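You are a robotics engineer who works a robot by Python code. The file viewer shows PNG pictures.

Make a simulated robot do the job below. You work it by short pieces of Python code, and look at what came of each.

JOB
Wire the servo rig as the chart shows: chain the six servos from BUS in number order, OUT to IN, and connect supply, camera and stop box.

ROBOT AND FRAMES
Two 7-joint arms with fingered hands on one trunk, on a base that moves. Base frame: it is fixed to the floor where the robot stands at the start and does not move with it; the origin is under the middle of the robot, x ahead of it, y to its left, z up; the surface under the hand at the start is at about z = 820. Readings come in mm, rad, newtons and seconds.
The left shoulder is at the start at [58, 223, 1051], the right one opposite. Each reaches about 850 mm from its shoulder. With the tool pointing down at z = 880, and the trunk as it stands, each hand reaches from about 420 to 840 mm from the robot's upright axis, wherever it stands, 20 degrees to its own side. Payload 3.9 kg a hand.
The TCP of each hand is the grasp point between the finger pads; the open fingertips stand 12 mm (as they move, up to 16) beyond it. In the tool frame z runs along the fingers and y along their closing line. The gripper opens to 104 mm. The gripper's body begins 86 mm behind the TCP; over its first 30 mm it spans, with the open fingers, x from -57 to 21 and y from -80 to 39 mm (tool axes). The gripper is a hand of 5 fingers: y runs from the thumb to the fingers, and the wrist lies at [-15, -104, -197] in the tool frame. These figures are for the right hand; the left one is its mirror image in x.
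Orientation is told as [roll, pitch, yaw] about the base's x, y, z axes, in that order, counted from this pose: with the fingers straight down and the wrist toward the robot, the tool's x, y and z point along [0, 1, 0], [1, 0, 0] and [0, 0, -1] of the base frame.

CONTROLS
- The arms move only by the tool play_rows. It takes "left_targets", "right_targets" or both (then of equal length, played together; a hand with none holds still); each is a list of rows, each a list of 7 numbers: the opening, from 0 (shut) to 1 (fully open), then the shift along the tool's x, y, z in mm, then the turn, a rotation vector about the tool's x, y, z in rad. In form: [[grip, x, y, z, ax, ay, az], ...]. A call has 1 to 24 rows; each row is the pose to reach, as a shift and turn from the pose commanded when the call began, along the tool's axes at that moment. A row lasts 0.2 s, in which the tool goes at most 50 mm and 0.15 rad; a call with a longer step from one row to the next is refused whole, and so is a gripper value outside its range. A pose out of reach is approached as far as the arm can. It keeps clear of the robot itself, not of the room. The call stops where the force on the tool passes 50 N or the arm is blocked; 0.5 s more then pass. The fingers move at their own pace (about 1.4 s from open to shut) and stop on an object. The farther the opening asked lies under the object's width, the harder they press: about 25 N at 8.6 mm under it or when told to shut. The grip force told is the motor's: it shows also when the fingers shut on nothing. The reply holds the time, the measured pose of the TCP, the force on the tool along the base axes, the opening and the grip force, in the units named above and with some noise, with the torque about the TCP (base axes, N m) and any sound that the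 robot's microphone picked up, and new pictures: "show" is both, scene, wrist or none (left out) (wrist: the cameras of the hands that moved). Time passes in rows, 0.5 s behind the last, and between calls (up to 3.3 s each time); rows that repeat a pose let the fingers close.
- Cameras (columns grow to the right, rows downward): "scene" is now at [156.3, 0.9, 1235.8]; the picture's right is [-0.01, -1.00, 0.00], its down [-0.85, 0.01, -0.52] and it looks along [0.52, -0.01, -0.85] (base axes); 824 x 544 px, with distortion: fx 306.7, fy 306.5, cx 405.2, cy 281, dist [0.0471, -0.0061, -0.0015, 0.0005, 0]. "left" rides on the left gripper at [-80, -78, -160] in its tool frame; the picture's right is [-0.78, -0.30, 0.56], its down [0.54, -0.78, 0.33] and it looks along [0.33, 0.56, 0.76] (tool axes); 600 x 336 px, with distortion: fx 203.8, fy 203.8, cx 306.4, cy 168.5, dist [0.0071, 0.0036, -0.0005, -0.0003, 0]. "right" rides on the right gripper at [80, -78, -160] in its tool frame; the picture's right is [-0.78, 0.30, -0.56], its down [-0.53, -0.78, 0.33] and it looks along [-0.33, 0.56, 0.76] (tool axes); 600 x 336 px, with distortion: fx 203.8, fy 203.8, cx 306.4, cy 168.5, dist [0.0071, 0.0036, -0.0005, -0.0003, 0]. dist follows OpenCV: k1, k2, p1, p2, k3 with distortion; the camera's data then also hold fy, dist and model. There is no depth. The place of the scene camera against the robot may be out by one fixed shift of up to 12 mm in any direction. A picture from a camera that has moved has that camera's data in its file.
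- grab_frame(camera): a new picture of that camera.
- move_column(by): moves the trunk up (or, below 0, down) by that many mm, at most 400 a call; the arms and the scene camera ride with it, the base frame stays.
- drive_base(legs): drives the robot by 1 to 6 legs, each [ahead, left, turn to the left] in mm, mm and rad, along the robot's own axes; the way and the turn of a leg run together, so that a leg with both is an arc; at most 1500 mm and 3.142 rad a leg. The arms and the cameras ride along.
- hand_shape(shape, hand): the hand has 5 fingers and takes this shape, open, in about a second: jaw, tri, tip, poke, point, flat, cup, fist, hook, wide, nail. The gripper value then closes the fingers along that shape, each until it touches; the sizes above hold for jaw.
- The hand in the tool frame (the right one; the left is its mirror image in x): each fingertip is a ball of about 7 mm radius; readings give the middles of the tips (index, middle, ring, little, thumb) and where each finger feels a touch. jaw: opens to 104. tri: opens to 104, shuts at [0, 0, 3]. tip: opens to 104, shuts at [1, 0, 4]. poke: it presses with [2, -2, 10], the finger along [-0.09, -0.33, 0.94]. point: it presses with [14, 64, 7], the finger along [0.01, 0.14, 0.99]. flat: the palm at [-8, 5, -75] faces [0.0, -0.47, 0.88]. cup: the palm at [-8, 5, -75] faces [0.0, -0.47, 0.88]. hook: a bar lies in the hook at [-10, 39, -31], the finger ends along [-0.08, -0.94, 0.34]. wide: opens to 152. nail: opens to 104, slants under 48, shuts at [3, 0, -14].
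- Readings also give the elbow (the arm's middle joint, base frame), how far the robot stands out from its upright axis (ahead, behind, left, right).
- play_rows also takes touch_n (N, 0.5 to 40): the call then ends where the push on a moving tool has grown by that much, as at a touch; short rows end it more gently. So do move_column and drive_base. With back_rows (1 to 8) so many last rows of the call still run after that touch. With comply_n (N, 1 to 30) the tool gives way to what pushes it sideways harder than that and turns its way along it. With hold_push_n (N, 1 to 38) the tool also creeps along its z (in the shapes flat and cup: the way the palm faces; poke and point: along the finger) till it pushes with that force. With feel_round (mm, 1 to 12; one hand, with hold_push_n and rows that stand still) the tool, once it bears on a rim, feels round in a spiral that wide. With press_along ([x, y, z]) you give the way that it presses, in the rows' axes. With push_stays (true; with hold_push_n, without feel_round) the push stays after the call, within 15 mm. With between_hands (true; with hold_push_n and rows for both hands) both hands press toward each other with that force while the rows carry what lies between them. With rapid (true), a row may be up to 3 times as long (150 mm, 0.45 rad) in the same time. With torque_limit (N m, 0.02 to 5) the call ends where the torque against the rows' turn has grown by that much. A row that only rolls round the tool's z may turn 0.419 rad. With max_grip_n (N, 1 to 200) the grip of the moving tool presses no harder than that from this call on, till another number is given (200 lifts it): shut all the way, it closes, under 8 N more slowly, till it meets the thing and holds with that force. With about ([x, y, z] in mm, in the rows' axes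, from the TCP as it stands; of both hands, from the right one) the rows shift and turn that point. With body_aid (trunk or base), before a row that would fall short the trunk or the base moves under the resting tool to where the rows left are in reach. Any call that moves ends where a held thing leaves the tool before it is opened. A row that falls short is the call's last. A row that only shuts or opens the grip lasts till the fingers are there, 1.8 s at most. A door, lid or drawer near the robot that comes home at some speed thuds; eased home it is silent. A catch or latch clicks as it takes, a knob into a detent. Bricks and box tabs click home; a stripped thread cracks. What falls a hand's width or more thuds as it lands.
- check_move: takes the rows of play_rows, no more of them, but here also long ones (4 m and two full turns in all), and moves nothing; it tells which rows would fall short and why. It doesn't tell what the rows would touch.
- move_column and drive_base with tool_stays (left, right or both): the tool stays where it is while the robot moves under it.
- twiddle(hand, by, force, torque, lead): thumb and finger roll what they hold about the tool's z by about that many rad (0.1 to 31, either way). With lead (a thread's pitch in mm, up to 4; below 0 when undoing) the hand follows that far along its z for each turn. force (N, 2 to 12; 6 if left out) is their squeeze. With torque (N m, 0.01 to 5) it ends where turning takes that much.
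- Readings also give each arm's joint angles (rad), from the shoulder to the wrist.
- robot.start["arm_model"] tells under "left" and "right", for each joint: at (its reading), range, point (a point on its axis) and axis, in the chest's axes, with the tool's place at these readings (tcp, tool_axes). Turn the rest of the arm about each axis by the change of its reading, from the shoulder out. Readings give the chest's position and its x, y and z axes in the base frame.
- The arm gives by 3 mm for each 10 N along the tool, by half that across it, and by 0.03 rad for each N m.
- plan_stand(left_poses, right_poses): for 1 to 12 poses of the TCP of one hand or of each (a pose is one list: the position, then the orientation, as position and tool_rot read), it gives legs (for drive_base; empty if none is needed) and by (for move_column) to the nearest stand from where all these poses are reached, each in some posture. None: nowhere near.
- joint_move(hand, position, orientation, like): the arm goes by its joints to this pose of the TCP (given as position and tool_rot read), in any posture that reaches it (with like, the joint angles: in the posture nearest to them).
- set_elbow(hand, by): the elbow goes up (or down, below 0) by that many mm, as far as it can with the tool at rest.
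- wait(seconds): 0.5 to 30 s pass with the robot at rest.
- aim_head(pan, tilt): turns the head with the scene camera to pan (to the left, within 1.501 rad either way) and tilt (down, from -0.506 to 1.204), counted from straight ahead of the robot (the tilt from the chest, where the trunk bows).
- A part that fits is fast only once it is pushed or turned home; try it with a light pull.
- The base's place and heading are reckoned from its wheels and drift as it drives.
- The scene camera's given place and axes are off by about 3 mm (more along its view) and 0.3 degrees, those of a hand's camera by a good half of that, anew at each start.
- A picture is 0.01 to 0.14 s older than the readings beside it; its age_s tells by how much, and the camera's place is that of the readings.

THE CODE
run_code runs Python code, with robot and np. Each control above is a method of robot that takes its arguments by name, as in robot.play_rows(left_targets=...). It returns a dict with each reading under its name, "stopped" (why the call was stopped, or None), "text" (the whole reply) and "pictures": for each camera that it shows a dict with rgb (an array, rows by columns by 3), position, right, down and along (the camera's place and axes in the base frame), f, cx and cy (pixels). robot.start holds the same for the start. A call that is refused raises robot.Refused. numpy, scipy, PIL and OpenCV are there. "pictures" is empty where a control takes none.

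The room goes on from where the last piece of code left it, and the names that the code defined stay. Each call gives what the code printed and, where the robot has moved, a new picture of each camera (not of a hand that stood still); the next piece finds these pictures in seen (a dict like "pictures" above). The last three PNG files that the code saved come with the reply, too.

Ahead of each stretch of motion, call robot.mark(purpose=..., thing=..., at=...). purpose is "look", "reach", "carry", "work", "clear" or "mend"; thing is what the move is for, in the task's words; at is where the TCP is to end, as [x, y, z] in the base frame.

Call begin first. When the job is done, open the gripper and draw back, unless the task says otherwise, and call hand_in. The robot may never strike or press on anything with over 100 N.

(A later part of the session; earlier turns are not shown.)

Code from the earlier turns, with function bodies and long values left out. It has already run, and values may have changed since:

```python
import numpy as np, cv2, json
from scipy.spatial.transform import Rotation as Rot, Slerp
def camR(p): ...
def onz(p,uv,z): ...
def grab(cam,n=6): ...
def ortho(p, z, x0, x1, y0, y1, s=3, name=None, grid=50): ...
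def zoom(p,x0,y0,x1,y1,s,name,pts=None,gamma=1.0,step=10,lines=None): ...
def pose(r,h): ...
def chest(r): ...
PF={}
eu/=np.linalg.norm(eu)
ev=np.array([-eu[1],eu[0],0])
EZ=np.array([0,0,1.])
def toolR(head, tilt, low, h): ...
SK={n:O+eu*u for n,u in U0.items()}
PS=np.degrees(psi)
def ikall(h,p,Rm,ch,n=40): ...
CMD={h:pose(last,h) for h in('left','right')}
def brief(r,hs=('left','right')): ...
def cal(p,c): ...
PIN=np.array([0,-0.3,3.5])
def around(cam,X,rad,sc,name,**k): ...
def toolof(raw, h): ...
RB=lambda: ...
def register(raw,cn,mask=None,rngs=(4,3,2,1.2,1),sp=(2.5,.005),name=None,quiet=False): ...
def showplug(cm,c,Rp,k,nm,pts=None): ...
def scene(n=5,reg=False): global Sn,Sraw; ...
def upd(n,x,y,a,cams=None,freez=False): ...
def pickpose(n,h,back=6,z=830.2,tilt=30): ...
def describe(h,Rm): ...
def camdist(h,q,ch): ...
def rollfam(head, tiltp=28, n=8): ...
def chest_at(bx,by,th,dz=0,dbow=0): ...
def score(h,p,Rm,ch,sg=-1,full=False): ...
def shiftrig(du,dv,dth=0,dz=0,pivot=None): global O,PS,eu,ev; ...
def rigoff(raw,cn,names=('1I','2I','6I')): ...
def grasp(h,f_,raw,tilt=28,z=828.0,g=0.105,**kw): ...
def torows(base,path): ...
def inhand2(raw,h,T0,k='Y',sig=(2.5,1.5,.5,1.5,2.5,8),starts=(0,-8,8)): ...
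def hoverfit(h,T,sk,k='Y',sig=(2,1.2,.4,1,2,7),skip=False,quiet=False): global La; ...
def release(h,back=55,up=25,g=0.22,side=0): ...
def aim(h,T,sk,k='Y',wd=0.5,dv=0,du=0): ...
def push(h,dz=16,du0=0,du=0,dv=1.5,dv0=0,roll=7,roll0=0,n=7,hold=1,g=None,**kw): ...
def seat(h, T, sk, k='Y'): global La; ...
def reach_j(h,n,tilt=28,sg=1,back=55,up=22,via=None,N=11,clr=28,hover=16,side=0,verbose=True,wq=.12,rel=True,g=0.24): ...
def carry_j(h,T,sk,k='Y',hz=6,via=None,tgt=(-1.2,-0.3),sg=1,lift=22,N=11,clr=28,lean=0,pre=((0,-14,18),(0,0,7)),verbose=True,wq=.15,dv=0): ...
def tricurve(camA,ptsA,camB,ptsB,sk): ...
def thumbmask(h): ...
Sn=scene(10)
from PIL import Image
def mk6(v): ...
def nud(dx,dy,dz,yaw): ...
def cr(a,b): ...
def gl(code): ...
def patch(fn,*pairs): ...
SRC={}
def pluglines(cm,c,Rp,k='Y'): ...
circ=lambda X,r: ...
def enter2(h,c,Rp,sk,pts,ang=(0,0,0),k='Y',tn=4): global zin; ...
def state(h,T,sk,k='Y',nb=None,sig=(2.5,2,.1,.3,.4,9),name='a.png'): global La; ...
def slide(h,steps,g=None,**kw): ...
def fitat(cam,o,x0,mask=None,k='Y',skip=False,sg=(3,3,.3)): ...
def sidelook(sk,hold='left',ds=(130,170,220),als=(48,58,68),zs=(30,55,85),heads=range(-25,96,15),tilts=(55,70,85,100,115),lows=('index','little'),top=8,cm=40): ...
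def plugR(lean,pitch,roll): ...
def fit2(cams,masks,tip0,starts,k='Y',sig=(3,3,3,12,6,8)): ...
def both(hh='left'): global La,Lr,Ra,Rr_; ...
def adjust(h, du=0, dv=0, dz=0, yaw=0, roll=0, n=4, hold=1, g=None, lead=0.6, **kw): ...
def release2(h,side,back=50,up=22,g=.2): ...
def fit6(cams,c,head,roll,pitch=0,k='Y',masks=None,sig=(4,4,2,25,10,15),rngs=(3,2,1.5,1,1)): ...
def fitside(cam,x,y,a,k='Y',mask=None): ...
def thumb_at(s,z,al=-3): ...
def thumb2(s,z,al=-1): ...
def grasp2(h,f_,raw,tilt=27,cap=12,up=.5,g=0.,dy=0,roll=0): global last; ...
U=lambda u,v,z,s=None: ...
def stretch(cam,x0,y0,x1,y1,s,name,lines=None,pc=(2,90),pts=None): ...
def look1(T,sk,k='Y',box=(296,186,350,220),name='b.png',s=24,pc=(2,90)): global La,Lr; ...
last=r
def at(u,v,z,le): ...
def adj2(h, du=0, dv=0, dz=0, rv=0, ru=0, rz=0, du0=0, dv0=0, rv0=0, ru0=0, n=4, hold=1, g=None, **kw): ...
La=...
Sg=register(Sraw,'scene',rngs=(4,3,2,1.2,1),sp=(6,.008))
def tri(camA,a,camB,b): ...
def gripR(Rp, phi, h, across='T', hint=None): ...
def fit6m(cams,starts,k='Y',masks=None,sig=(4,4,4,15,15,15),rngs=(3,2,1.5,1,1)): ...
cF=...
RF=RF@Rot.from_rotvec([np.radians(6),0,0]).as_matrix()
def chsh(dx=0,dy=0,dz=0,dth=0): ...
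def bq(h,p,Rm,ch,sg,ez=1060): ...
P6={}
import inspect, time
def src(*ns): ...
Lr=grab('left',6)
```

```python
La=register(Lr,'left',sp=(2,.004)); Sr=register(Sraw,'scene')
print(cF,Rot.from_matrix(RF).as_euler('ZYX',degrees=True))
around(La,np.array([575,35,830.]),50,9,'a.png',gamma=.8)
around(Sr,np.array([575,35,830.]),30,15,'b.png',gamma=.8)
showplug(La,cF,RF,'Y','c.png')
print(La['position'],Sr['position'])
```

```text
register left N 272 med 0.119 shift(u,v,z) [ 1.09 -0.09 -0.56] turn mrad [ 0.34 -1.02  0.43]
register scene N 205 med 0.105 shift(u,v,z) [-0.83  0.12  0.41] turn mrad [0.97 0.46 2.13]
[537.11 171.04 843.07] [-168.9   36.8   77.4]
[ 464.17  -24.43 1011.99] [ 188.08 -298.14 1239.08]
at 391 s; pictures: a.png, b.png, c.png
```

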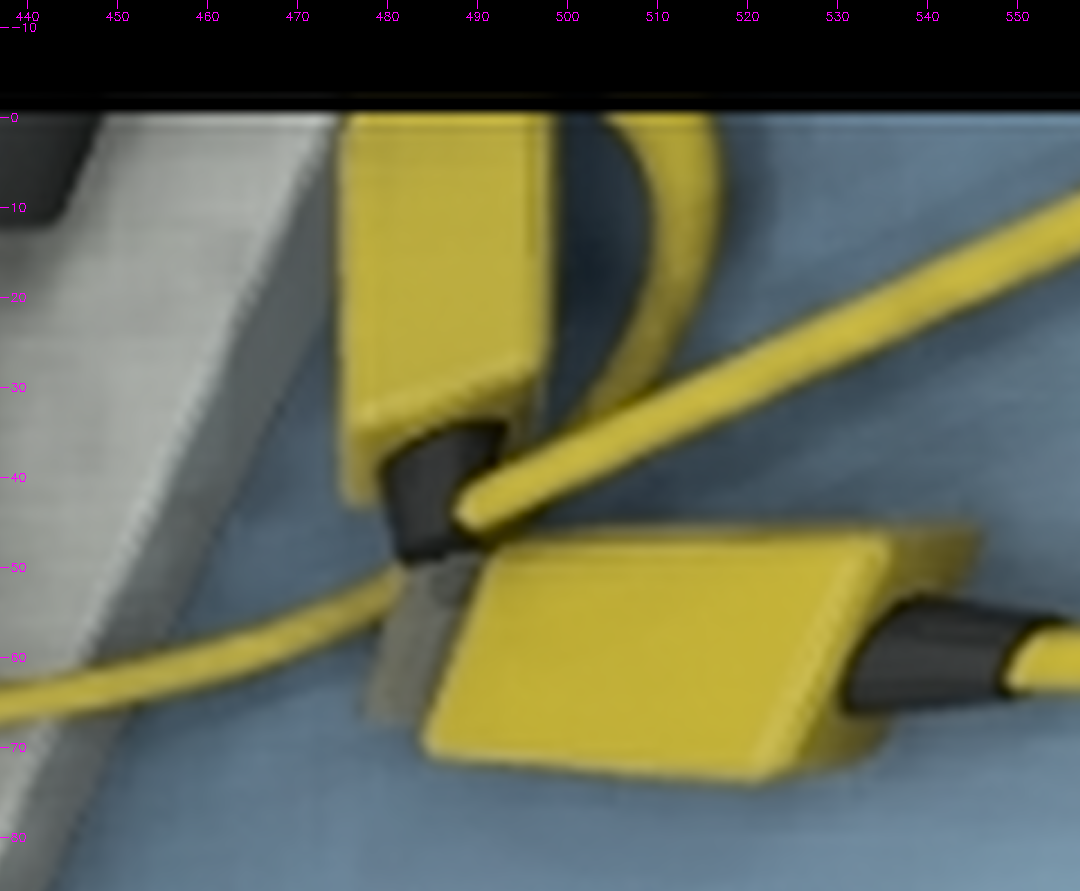

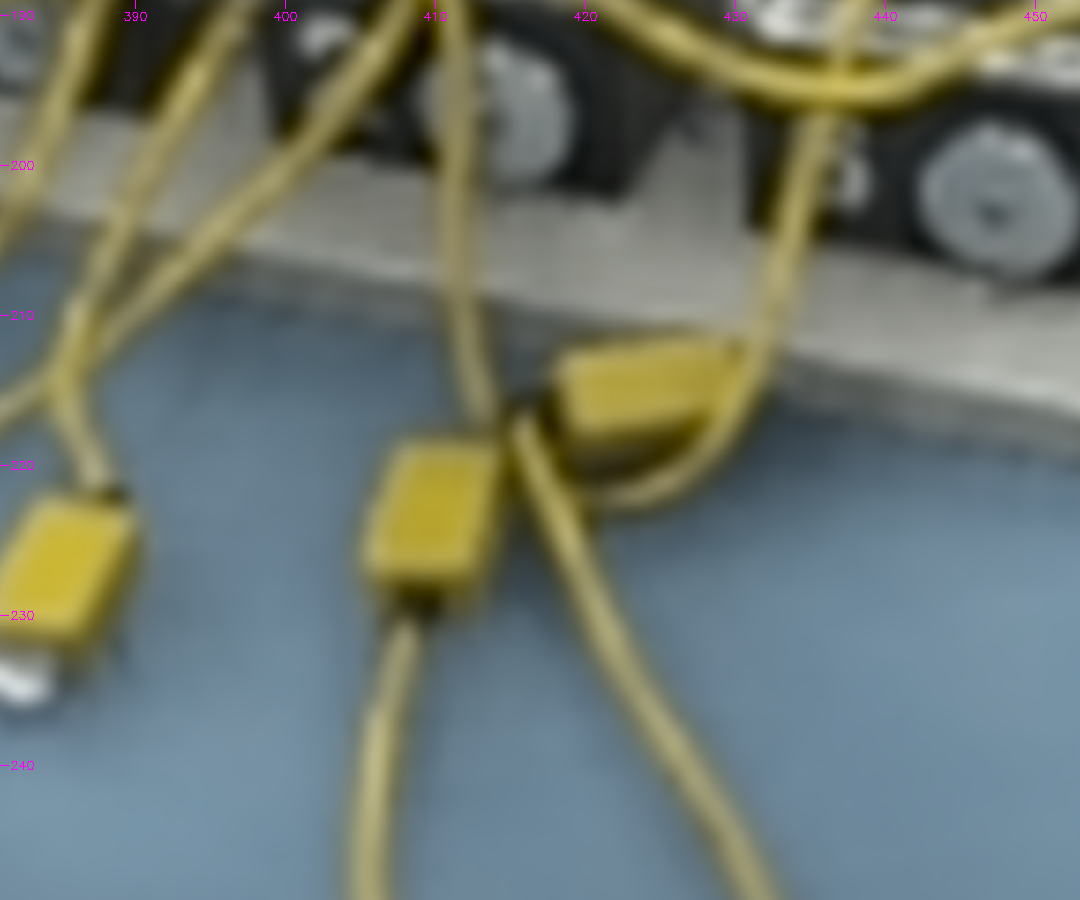

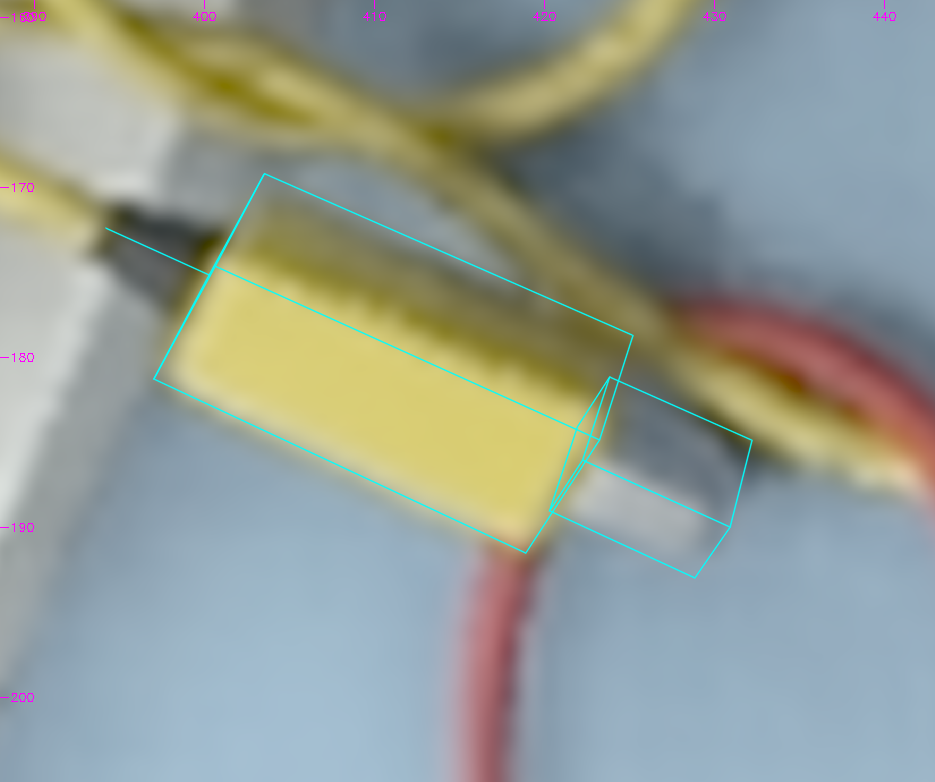

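```python
cD2,RD2=fit6m([La,Sr],[([587,28,836],he,pi,ro) for he in(-65,-45) for pi in(-15,0) for ro in(30,90,140)],sig=(4,4,4,15,15,25))
showplug(La,cD2,RD2,'Y','a.png'); showplug(Sr,cD2,RD2,'Y','b.png')
def inspose(n,head,phi=60,hh='left',dz=0):
    Rm=toolR(head,phi,'index',hh); return SK[n]+EZ*(26+dz)-Rm@PIN,Rm
def bq2(hh,p,Rm,ch):
    S_=[x for x in ikall(hh,p,Rm,ch,50) if x[2][2]>950 and x[0][1]<2.1]; o=[]
    for sg in(1,-1):
        s=[x for x in S_ if x[0][5]*sg>0]
        if not s: o.append('   --   '); continue
        x=max(s,key=lambda s:min(s[1],.3)+min(camdist(hh,s[0],ch),90)/200); o.append('%.2f/%3d'%(x[1],camdist(hh,x[0],ch)))
    return ' '.join(o)
h='left'
Rg=gripR(RF,56,h,hint=[0,-1,0]); print(describe(h,Rg))
TT={'F2':(cF-RF[:,0]*4.5-Rg@PIN,Rg),'5I T':inspose('5I',PS+90,56),'2O T':inspose('2O',PS+90,56),'1I':inspose('1I',PS),'3O':inspose('3O',PS),'3I':inspose('3I',PS),'BUS':inspose('BUS',PS),'cS':inspose('cS',PS),'stop':inspose('stop',PS)}
PF['E1']=np.array([519,78.5,826,-164]); PF['D1']=np.array([556.7,42,826,27])
for n in('C1','C2','E1','D1','G1','G2'): TT[n]=pickpose(n,h,tilt=27,z=828,back=5)
t0=time.time()
ST=[(0,100,0),(0,200,0),(-30,300,0)]
for n,(p,Rm) in TT.items(): print('%5s'%n,' | '.join(bq2(h,p,Rm,chsh(dx,dy,0,dt)) for dx,dy,dt in ST))
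print(time.time()-t0)
```

```text
[587.64  30.9  834.98] head,pitch,roll [-56.89  -7.1   30.75] [31, 17]
[581.6   27.02 841.99] head,pitch,roll [-72.23   0.63 103.26] [27, 12]
[585.38  29.15 837.17] head,pitch,roll [-52.09 -15.37 134.08] [55, 14]
[585.91  24.73 838.68] head,pitch,roll [-62.29   0.2   26.7 ] [24, 19]
[583.34  26.74 840.95] head,pitch,roll [-52.11  17.43 107.58] [31, 11]
[588.06  25.23 838.11] head,pitch,roll [-60.43 -12.01 135.05] [20, 18]
[587.44  25.9  835.37] head,pitch,roll [-42.8   -8.41  29.54] [29, 19]
[585.67  27.59 836.1 ] head,pitch,roll [-54.7  -31.68  90.07] [23, 14]
[587.97  25.97 838.52] head,pitch,roll [-42.28  -6.24 131.04] [57, 14]
[587.03  28.74 832.78] head,pitch,roll [-43.53  12.01  12.57] [37, 20]
[585.18  28.67 838.31] head,pitch,roll [-34.77   3.41  93.43] [32, 9]
[586.65  28.72 836.47] head,pitch,roll [-39.28   2.84 132.57] [60, 15]
nose head -167 elev  -31 | z head   89 tilt   10 | y head  -71 elev -10
   F2 0.41/ 91 0.41/ 91 | 0.31/ 95 0.31/ 95 | 0.31/103 0.31/103
 5I T 0.31/106 0.31/106 | 0.31/106 0.31/106 | 0.31/106 0.31/106
 2O T 0.31/106 0.31/106 | 0.31/106 0.31/106 | 0.26/106 0.26/106
   1I 0.31/106 0.30/106 | 0.31/106 0.31/106 | 0.33/106 0.31/106
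   3O 0.31/106 0.65/103 | 0.31/106 0.31/106 | 0.31/106 0.31/106
   3I 0.31/106 0.61/102 | 0.31/106 0.31/106 | 0.31/106 0.31/106
  BUS 0.31/106 0.35/106 | 0.31/106 0.45/106 | 0.31/106 0.31/106
   cS 0.31/106 0.33/106 | 0.31/106 0.31/106 | 0.33/106 0.31/106
 stop 0.42/106 0.31/106 | 0.32/106 0.31/106 | 0.32/106 0.31/106
   C1 0.30/106 0.18/106 | 0.13/ 96 0.13/ 96 | 0.19/ 90 0.19/ 90
   C2 0.31/106 0.29/106 | 0.35/106 0.05/106 | 0.22/104 0.08/104
   E1 0.35/ 61 0.32/ 61 | 0.60/ 83 0.57/ 83 | 0.31/ 90 0.30/ 92
   D1 0.26/103 0.10/104 | 0.30/100 0.21/100 | 0.29/102 0.15/101
   G1 0.31/106 0.31/106 | 0.33/106 0.33/106 | 0.18/106 0.18/106
   G2 0.31/106 0.31/106 | 0.30/106 0.29/106 | 0.12/106 0.12/106
1.3371708393096924
at 391 s; pictures: a.png, b.png
```

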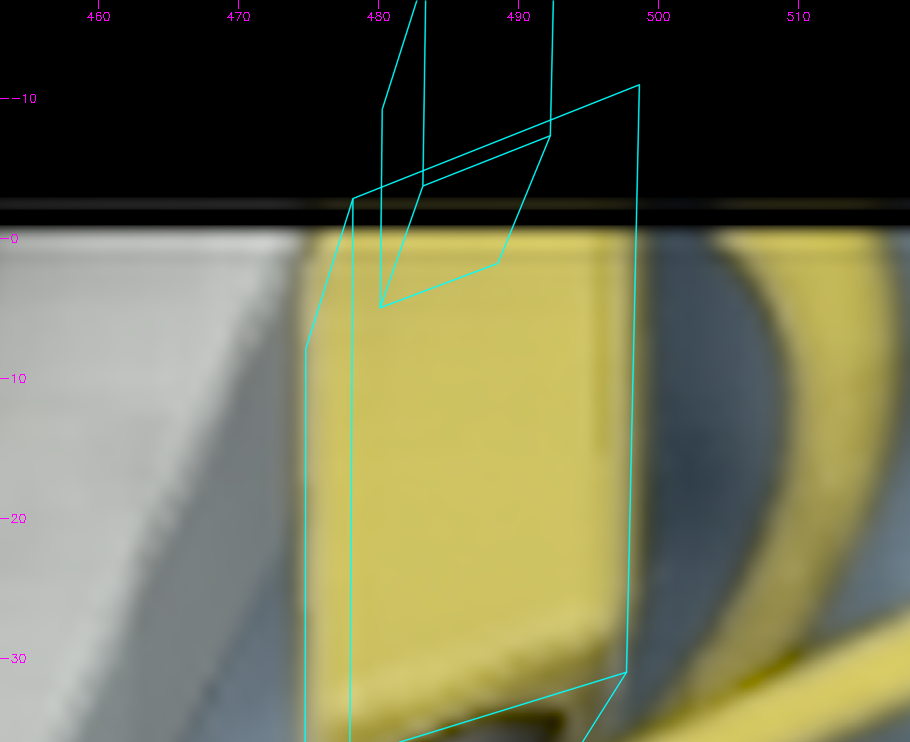

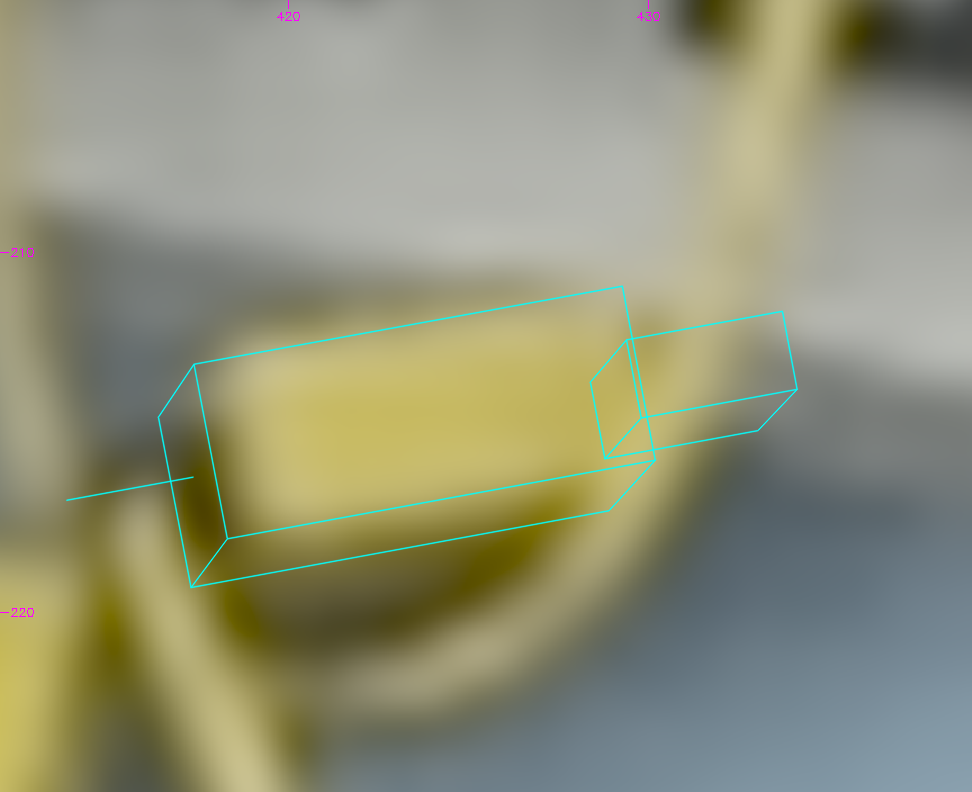

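```python
print({k:v for k,v in last.items() if 'stand' in k or 'out' in k})
def bq3(hh,p,Rm,ch):
    S_=[x for x in ikall(hh,p,Rm,ch,60) if x[2][2]>950 and x[0][1]<2.1]; o=[]
    for sg in(1,-1):
        s=[x for x in S_ if x[0][5]*sg>0.0]
        if not s: o.append('   --   '); continue
        x=max(s,key=lambda s:min(s[1],.4)+min(camdist(hh,s[0],ch),90)/200); o.append('%.2f/%3d/%4d'%(x[1],camdist(hh,x[0],ch),x[2][2]))
    return ' '.join(o)
ST=[(-10,170,0),(-40,170,0),(-40,220,0)]
for n,(p,Rm) in TT.items(): print('%5s'%n,' | '.join(bq3(h,p,Rm,chsh(dx,dy,0,dt)) for dx,dy,dt in ST))
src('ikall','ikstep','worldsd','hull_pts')
```

```text
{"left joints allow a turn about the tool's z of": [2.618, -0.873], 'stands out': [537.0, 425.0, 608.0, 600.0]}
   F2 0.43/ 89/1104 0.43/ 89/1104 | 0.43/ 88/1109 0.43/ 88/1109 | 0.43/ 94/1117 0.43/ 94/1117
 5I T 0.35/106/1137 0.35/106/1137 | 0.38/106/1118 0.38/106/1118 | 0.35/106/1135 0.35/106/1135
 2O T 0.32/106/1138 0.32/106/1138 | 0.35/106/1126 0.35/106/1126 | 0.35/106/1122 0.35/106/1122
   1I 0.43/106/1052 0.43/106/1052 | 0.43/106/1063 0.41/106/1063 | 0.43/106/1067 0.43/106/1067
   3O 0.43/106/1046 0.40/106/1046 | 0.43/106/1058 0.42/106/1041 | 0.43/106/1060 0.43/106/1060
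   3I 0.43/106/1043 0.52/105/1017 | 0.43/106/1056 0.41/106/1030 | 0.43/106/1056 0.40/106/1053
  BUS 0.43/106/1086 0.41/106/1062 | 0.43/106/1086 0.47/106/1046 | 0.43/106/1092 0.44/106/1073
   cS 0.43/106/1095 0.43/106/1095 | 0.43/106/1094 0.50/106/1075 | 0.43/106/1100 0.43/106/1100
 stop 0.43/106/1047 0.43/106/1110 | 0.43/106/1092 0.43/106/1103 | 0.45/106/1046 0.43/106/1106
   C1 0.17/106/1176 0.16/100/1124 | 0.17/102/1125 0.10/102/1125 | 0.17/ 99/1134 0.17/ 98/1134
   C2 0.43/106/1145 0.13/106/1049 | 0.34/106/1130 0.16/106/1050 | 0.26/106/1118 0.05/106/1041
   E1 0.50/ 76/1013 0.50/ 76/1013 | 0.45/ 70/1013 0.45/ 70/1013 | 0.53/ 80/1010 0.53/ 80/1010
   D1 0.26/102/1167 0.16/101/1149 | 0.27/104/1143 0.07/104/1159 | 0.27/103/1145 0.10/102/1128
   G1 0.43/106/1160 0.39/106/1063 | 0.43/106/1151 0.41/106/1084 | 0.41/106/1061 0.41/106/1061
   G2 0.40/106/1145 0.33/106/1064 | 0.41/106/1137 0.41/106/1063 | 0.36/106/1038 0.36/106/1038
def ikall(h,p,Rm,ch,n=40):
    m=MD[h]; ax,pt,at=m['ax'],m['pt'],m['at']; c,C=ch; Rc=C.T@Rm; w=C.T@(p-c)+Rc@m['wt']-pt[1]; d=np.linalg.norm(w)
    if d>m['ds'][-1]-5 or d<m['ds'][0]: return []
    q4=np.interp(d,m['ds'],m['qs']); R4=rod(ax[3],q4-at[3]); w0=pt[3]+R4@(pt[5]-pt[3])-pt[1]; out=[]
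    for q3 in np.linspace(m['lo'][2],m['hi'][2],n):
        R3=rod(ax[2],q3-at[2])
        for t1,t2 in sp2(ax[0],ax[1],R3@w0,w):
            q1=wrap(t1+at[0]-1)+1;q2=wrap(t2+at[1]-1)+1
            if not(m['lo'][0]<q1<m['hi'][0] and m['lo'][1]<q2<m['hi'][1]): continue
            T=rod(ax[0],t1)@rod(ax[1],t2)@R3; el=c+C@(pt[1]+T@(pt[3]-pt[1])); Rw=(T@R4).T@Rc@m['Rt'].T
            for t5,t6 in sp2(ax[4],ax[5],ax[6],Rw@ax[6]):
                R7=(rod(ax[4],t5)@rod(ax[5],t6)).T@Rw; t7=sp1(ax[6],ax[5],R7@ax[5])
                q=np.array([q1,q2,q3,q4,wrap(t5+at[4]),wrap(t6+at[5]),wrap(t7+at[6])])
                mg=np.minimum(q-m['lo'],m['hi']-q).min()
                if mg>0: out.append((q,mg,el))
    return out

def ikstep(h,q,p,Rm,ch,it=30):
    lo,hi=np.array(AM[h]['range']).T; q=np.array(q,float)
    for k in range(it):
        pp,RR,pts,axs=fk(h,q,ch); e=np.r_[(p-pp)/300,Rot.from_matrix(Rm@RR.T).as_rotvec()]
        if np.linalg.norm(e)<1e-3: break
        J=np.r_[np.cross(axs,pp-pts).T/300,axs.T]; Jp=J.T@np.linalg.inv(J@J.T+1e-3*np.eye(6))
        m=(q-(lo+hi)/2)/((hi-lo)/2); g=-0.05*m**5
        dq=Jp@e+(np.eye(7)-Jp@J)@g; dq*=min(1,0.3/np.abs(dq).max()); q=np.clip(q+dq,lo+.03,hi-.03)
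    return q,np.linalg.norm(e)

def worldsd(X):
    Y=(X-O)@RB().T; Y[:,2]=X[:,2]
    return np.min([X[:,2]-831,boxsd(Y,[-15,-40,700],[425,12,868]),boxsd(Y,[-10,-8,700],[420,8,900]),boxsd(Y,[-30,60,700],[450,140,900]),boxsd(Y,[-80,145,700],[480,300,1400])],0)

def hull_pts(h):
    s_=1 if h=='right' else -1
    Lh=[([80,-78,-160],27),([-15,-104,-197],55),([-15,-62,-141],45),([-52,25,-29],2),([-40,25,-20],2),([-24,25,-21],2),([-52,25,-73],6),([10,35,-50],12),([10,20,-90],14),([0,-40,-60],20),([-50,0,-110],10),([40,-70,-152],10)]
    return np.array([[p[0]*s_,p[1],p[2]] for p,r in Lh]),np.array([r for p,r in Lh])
at 391 s; pictures: none, as the robot has not moved
```

```python
robot.mark(purpose='reach',thing='yellow lead for servo 5 IN',at=[529,157,969])
r=robot.drive_base(legs=[[-29,200,0]],tool_stays='left'); last=r
for hh in('left','right'): CMD[hh]=pose(last,hh)
brief(r); print(r['robot x, y, heading'])
r=robot.aim_head(pan=0.45,tilt=0.74); last=r
scene(8); Image.fromarray(Sn['rgb']).resize((1648,1088),Image.LANCZOS).save('a.png')
Lr=grab('left',6); rigoff(Lr,'left'); rigoff(Sraw,'scene')
```

```text
t 395.3 stopped None
  left [532.4 153.  969.6] dcmd [0. 0. 0.] drot [0. 0. 0.] F [0.0, -0.3, 0.0] T [-0.03, -0.01, 0.03] w 25.4 gf 0.1 q [ 2.06  0.77 -1.78  2.    0.83 -1.94  0.8 ] 
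    tips [-1.5, 20.7, 4.9] [0.1, -19.7, 2.6]
  right [ 505.9 -365.6 1030.8] dcmd [0. 0. 0.] drot [0. 0. 0.] F [0.3, -0.2, 0.5] T [0.0, 0.01, 0.0] w 26.3 gf 0.1 q [ 2.24  1.27 -1.86  1.87 -0.5   0.93  0.94] 
    tips [0.1, 19.3, 2.7] [0.0, -19.5, 3.7]
[13.4, -159.5, 0.0]
register left N 270 med 0.11549999999999999 shift(u,v,z) [-1.58 -0.48  0.23] turn mrad [-0.22  0.56  4.68]
left rig seen displaced by [[2.6, 1.6, -0.3], [2.6, 0.9, -0.2], [2.6, 0.6, -0.2]] tag-reading (rig axes) [ 2.48 -0.3   0.59]
register scene N 227 med 0.182 shift(u,v,z) [-2.7  -0.64  0.89] turn mrad [0.59 0.35 2.13]
Traceback (most recent call last):
  File "code236", line 7, in <module>
    Lr=grab('left',6); rigoff(Lr,'left'); rigoff(Sraw,'scene')
                                          ~~~~~~^^^^^^^^^^^^^^
  File "code121", line 4, in rigoff
    print(cn,'rig seen displaced by',[(RB()@(c0['position']+D.T@(SK[n]-A['position'])-SK[n])).round(1).tolist() for n in names],'tag-reading (rig axes)',RB()@(toolof(raw,cn)[0]-pose(last,cn)[0])); return A
                                                                                                                                                               ~~~~~~^^^^^^^^
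  File "code26", line 6, in toolof
    Rc=camR(raw); return raw['position']-Rc@CT[h][1].T@CT[h][0], Rc@CT[h][1].T
                                            ~~^^^
KeyError: 'scene'
at 396 s; pictures: scene, right, left, a.png
```

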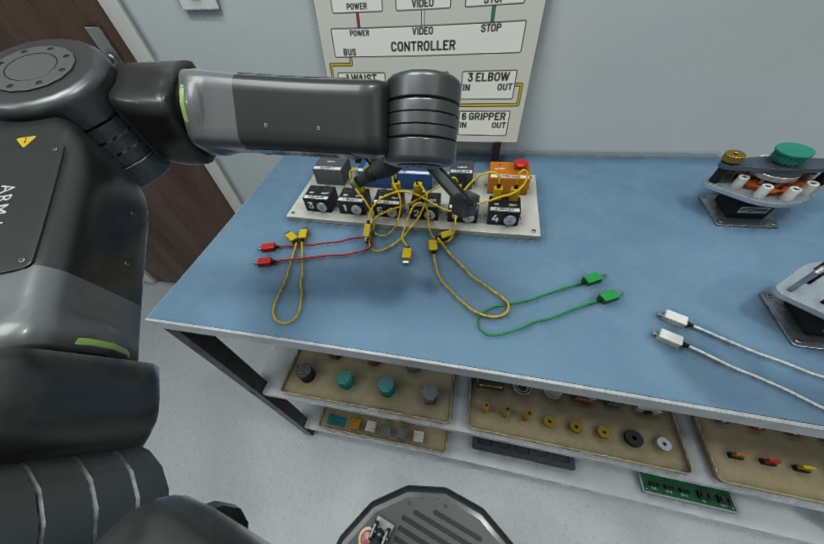

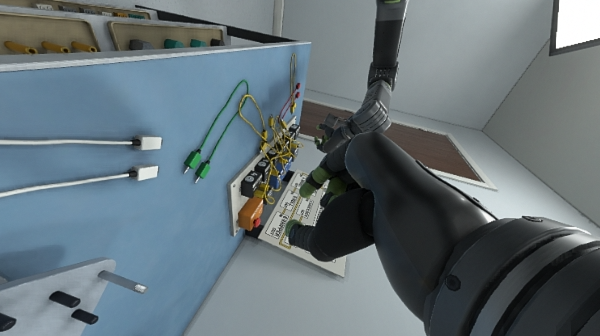

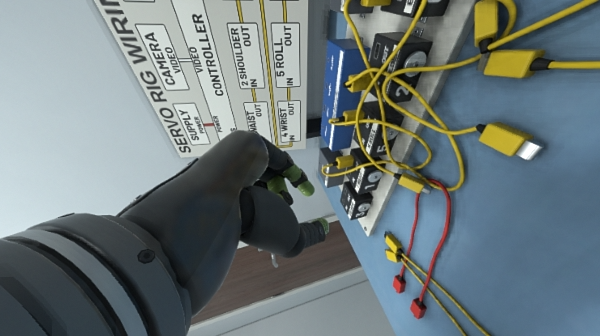

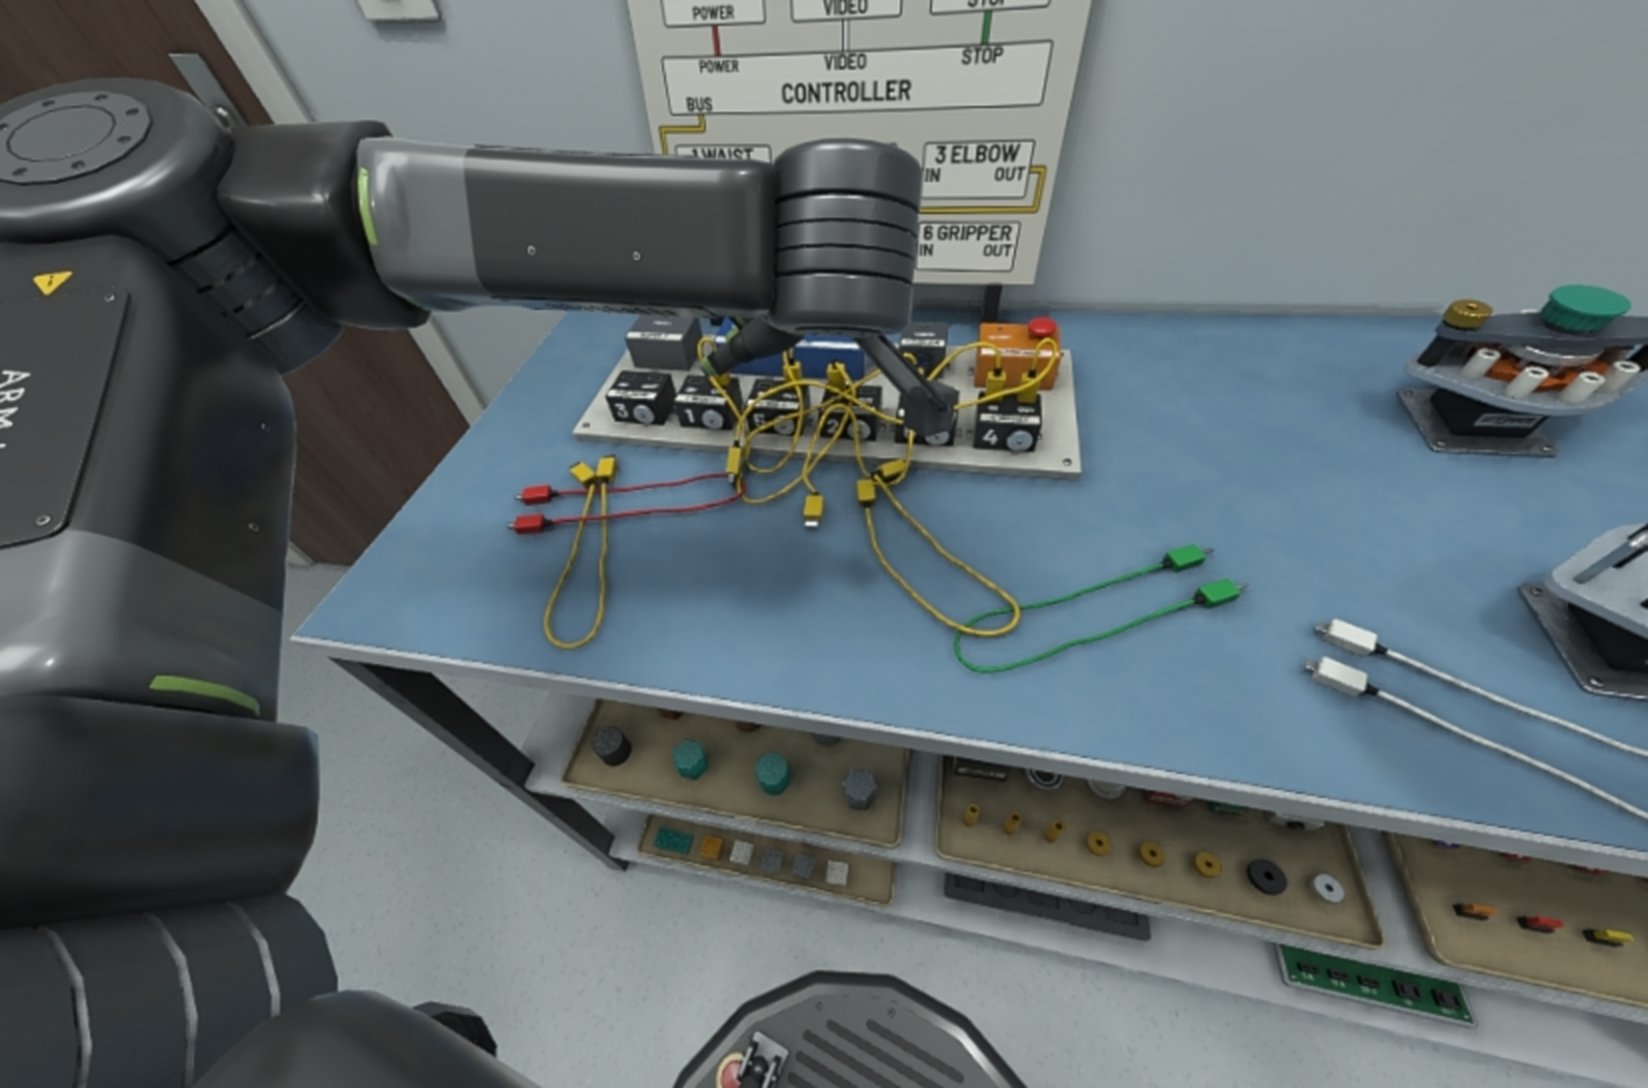

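```python
def rigoff(raw,cn,names=('1I','2I','6I')):
    A=register(raw,cn,rngs=(3,2,1.2,1),sp=(3,.005)); c0=cal(raw,cn); D=camR(A)@camR(c0).T
    print(cn,'rig seen displaced by',[(RB()@(c0['position']+D.T@(SK[n]-A['position'])-SK[n])).round(1).tolist() for n in names],('tag-reading (rig axes)',RB()@(toolof(raw,cn)[0]-pose(last,cn)[0])) if cn!='scene' else ''); return A
rigoff(Sraw,'scene')
for i in range(3):
    last=robot.wait(seconds=0.5) if False else last
    Lr=grab('left',4); rigoff(Lr,'left')
r=robot.grab_frame(camera='left'); print(pose(r,'left')[0],pose(last,'left')[0],toolof(r['pictures']['left'],'left')[0])
```

```text
register scene N 227 med 0.182 shift(u,v,z) [-2.7  -0.64  0.89] turn mrad [0.59 0.35 2.13]
scene rig seen displaced by [[3.9, 1.0, -1.3], [3.9, 0.6, -1.2], [3.9, 0.5, -1.2]] 
register left N 271 med 0.11199999999999999 shift(u,v,z) [-1.57 -0.48  0.25] turn mrad [-0.31  0.58  4.69]
left rig seen displaced by [[2.6, 1.6, -0.3], [2.6, 0.9, -0.2], [2.6, 0.6, -0.2]] ('tag-reading (rig axes)', array([ 2.48, -0.3 ,  0.59]))
register left N 270 med 0.105 shift(u,v,z) [-1.5  -0.46  0.22] turn mrad [-0.27  0.75  4.88]
left rig seen displaced by [[2.6, 1.7, -0.3], [2.6, 0.9, -0.2], [2.6, 0.6, -0.2]] ('tag-reading (rig axes)', array([ 2.48, -0.3 ,  0.59]))
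register left N 269 med 0.11549999999999999 shift(u,v,z) [-1.54 -0.48  0.23] turn mrad [-0.22  0.61  4.8 ]
left rig seen displaced by [[2.6, 1.7, -0.3], [2.6, 0.9, -0.2], [2.6, 0.6, -0.2]] ('tag-reading (rig axes)', array([ 2.48, -0.3 ,  0.59]))
Traceback (most recent call last):
  File "code237", line 8, in <module>
    r=robot.grab_frame(camera='left'); print(pose(r,'left')[0],pose(last,'left')[0],toolof(r['pictures']['left'],'left')[0])
                                             ~~~~^^^^^^^^^^
  File "code11", line 5, in pose
    def pose(r,h): return np.array(r[h+'_position'],float),rpy2R(r[h+'_tool_rot'])
                                   ~^^^^^^^^^^^^^^^
KeyError: 'left_position'
at 396 s; pictures: none, as the robot has not moved
```

```python
shiftrig(2.3,0.7); cF=cF+eu*2.3+ev*.7
La=register(Lr,'left',sp=(2,.004)); Sr=register(Sraw,'scene')
cF,RF=fit6m([La,Sr],[(cF,-169,37,77),(cF,-169,37,90),(cF+[0,0,-2],-165,33,65)],sig=(3,3,3,10,10,15))
showplug(La,cF,RF,'Y','a.png'); showplug(Sr,cF,RF,'Y','b.png')
ch=chest(last); q0=np.array(last['left_joint angles'])
for phi in(52,56,60):
    Rg=gripR(RF,phi,h,hint=[0,-1,0]); pg=cF-RF[:,0]*4.5-Rg@PIN; print(phi,pg,describe(h,Rg),bq(h,pg,Rg,ch,-1),'|',bq(h,pg,Rg,ch,1))
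print(bq(h,*inspose('5I',PS+90,56),ch,-1))
```

```text
register left N 269 med 0.119 shift(u,v,z) [0.67 0.13 0.25] turn mrad [-0.06  0.35  4.55]
register scene N 227 med 0.189 shift(u,v,z) [-0.62 -0.14  0.82] turn mrad [0.84 0.13 1.86]
[540.12 172.8  839.88] head,pitch,roll [-168.85   37.32   71.32] [57, 24]
[540.13 172.8  839.88] head,pitch,roll [-168.85   37.44   71.54] [57, 24]
[540.11 172.79 839.88] head,pitch,roll [-168.87   37.24   71.26] [56, 24]
52 [544.03 172.39 845.92] nose head -165 elev  -27 | z head  109 tilt   14 | y head  -67 elev -14 [ 1.77  1.05 -1.59  1.49  1.85 -1.29 -0.78] m0.72 ez1059 cd89 | [ 1.77  1.05 -1.59  1.49 -1.29  1.29  2.37] m0.64 ez1059 cd89
56 [543.81 172.29 845.91] nose head -166 elev  -31 | z head   93 tilt   15 | y head  -67 elev -14 [ 1.78  1.08 -1.59  1.56  1.79 -1.24 -0.76] m0.77 ez1059 cd92 | [ 1.78  1.08 -1.59  1.56 -1.35  1.24  2.38] m0.63 ez1059 cd92
60 [543.58 172.21 845.88] nose head -168 elev  -35 | z head   80 tilt   17 | y head  -67 elev -14 [ 1.78  1.11 -1.59  1.63  1.74 -1.19 -0.75] m0.81 ez1059 cd94 | [ 1.78  1.11 -1.59  1.63 -1.4   1.19  2.39] m0.61 ez1059 cd94
[ 2.04  0.47 -2.18  1.45  0.91 -1.66  0.9 ] m0.35 ez1131 cd106
at 396 s; pictures: a.png, b.png
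```

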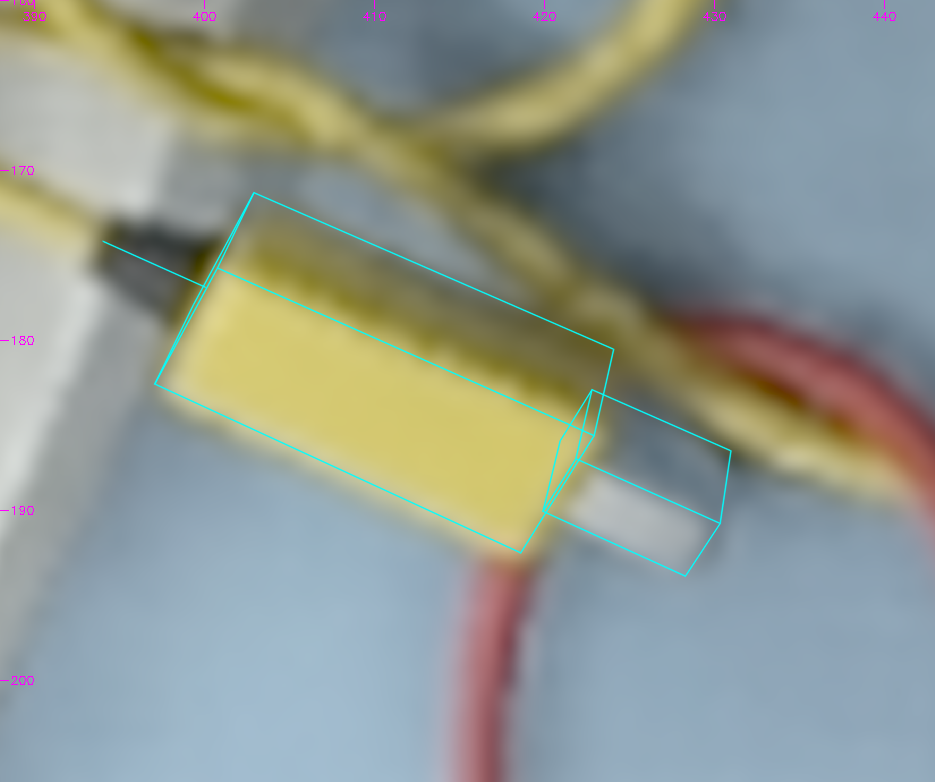

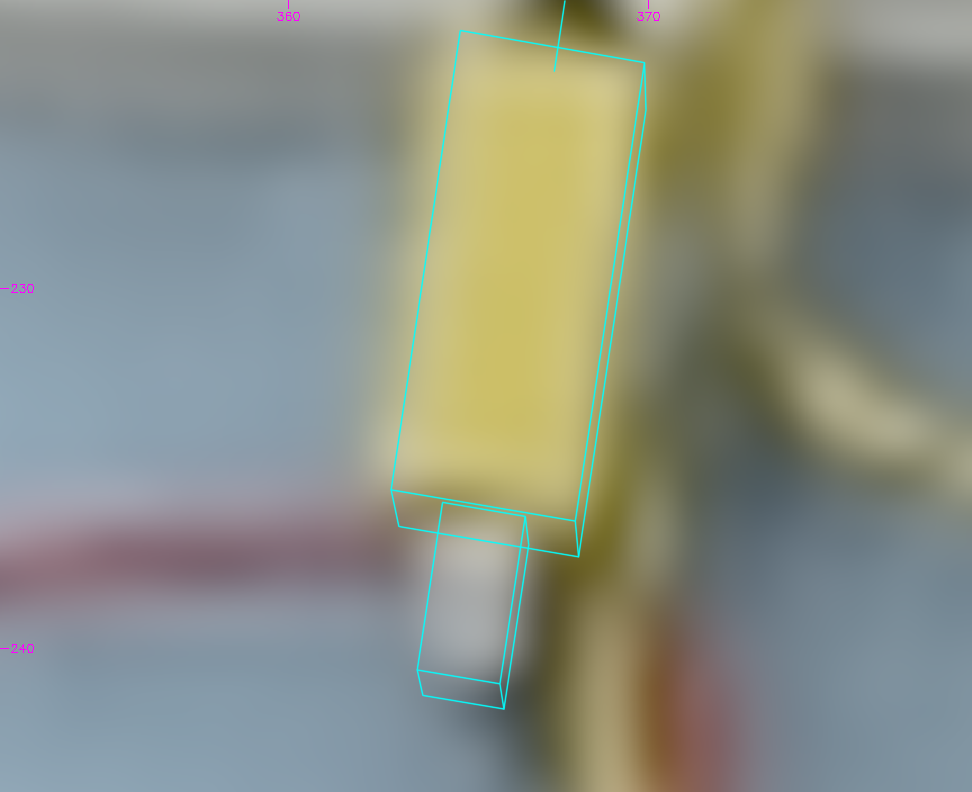

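```python
around(La,cF+[20,-10,10],45,11,'a.png',gamma=.8)
around(Sr,cF+[20,-10,10],32,15,'b.png',gamma=.8)
```

```text
at 396 s; pictures: a.png, b.png
```

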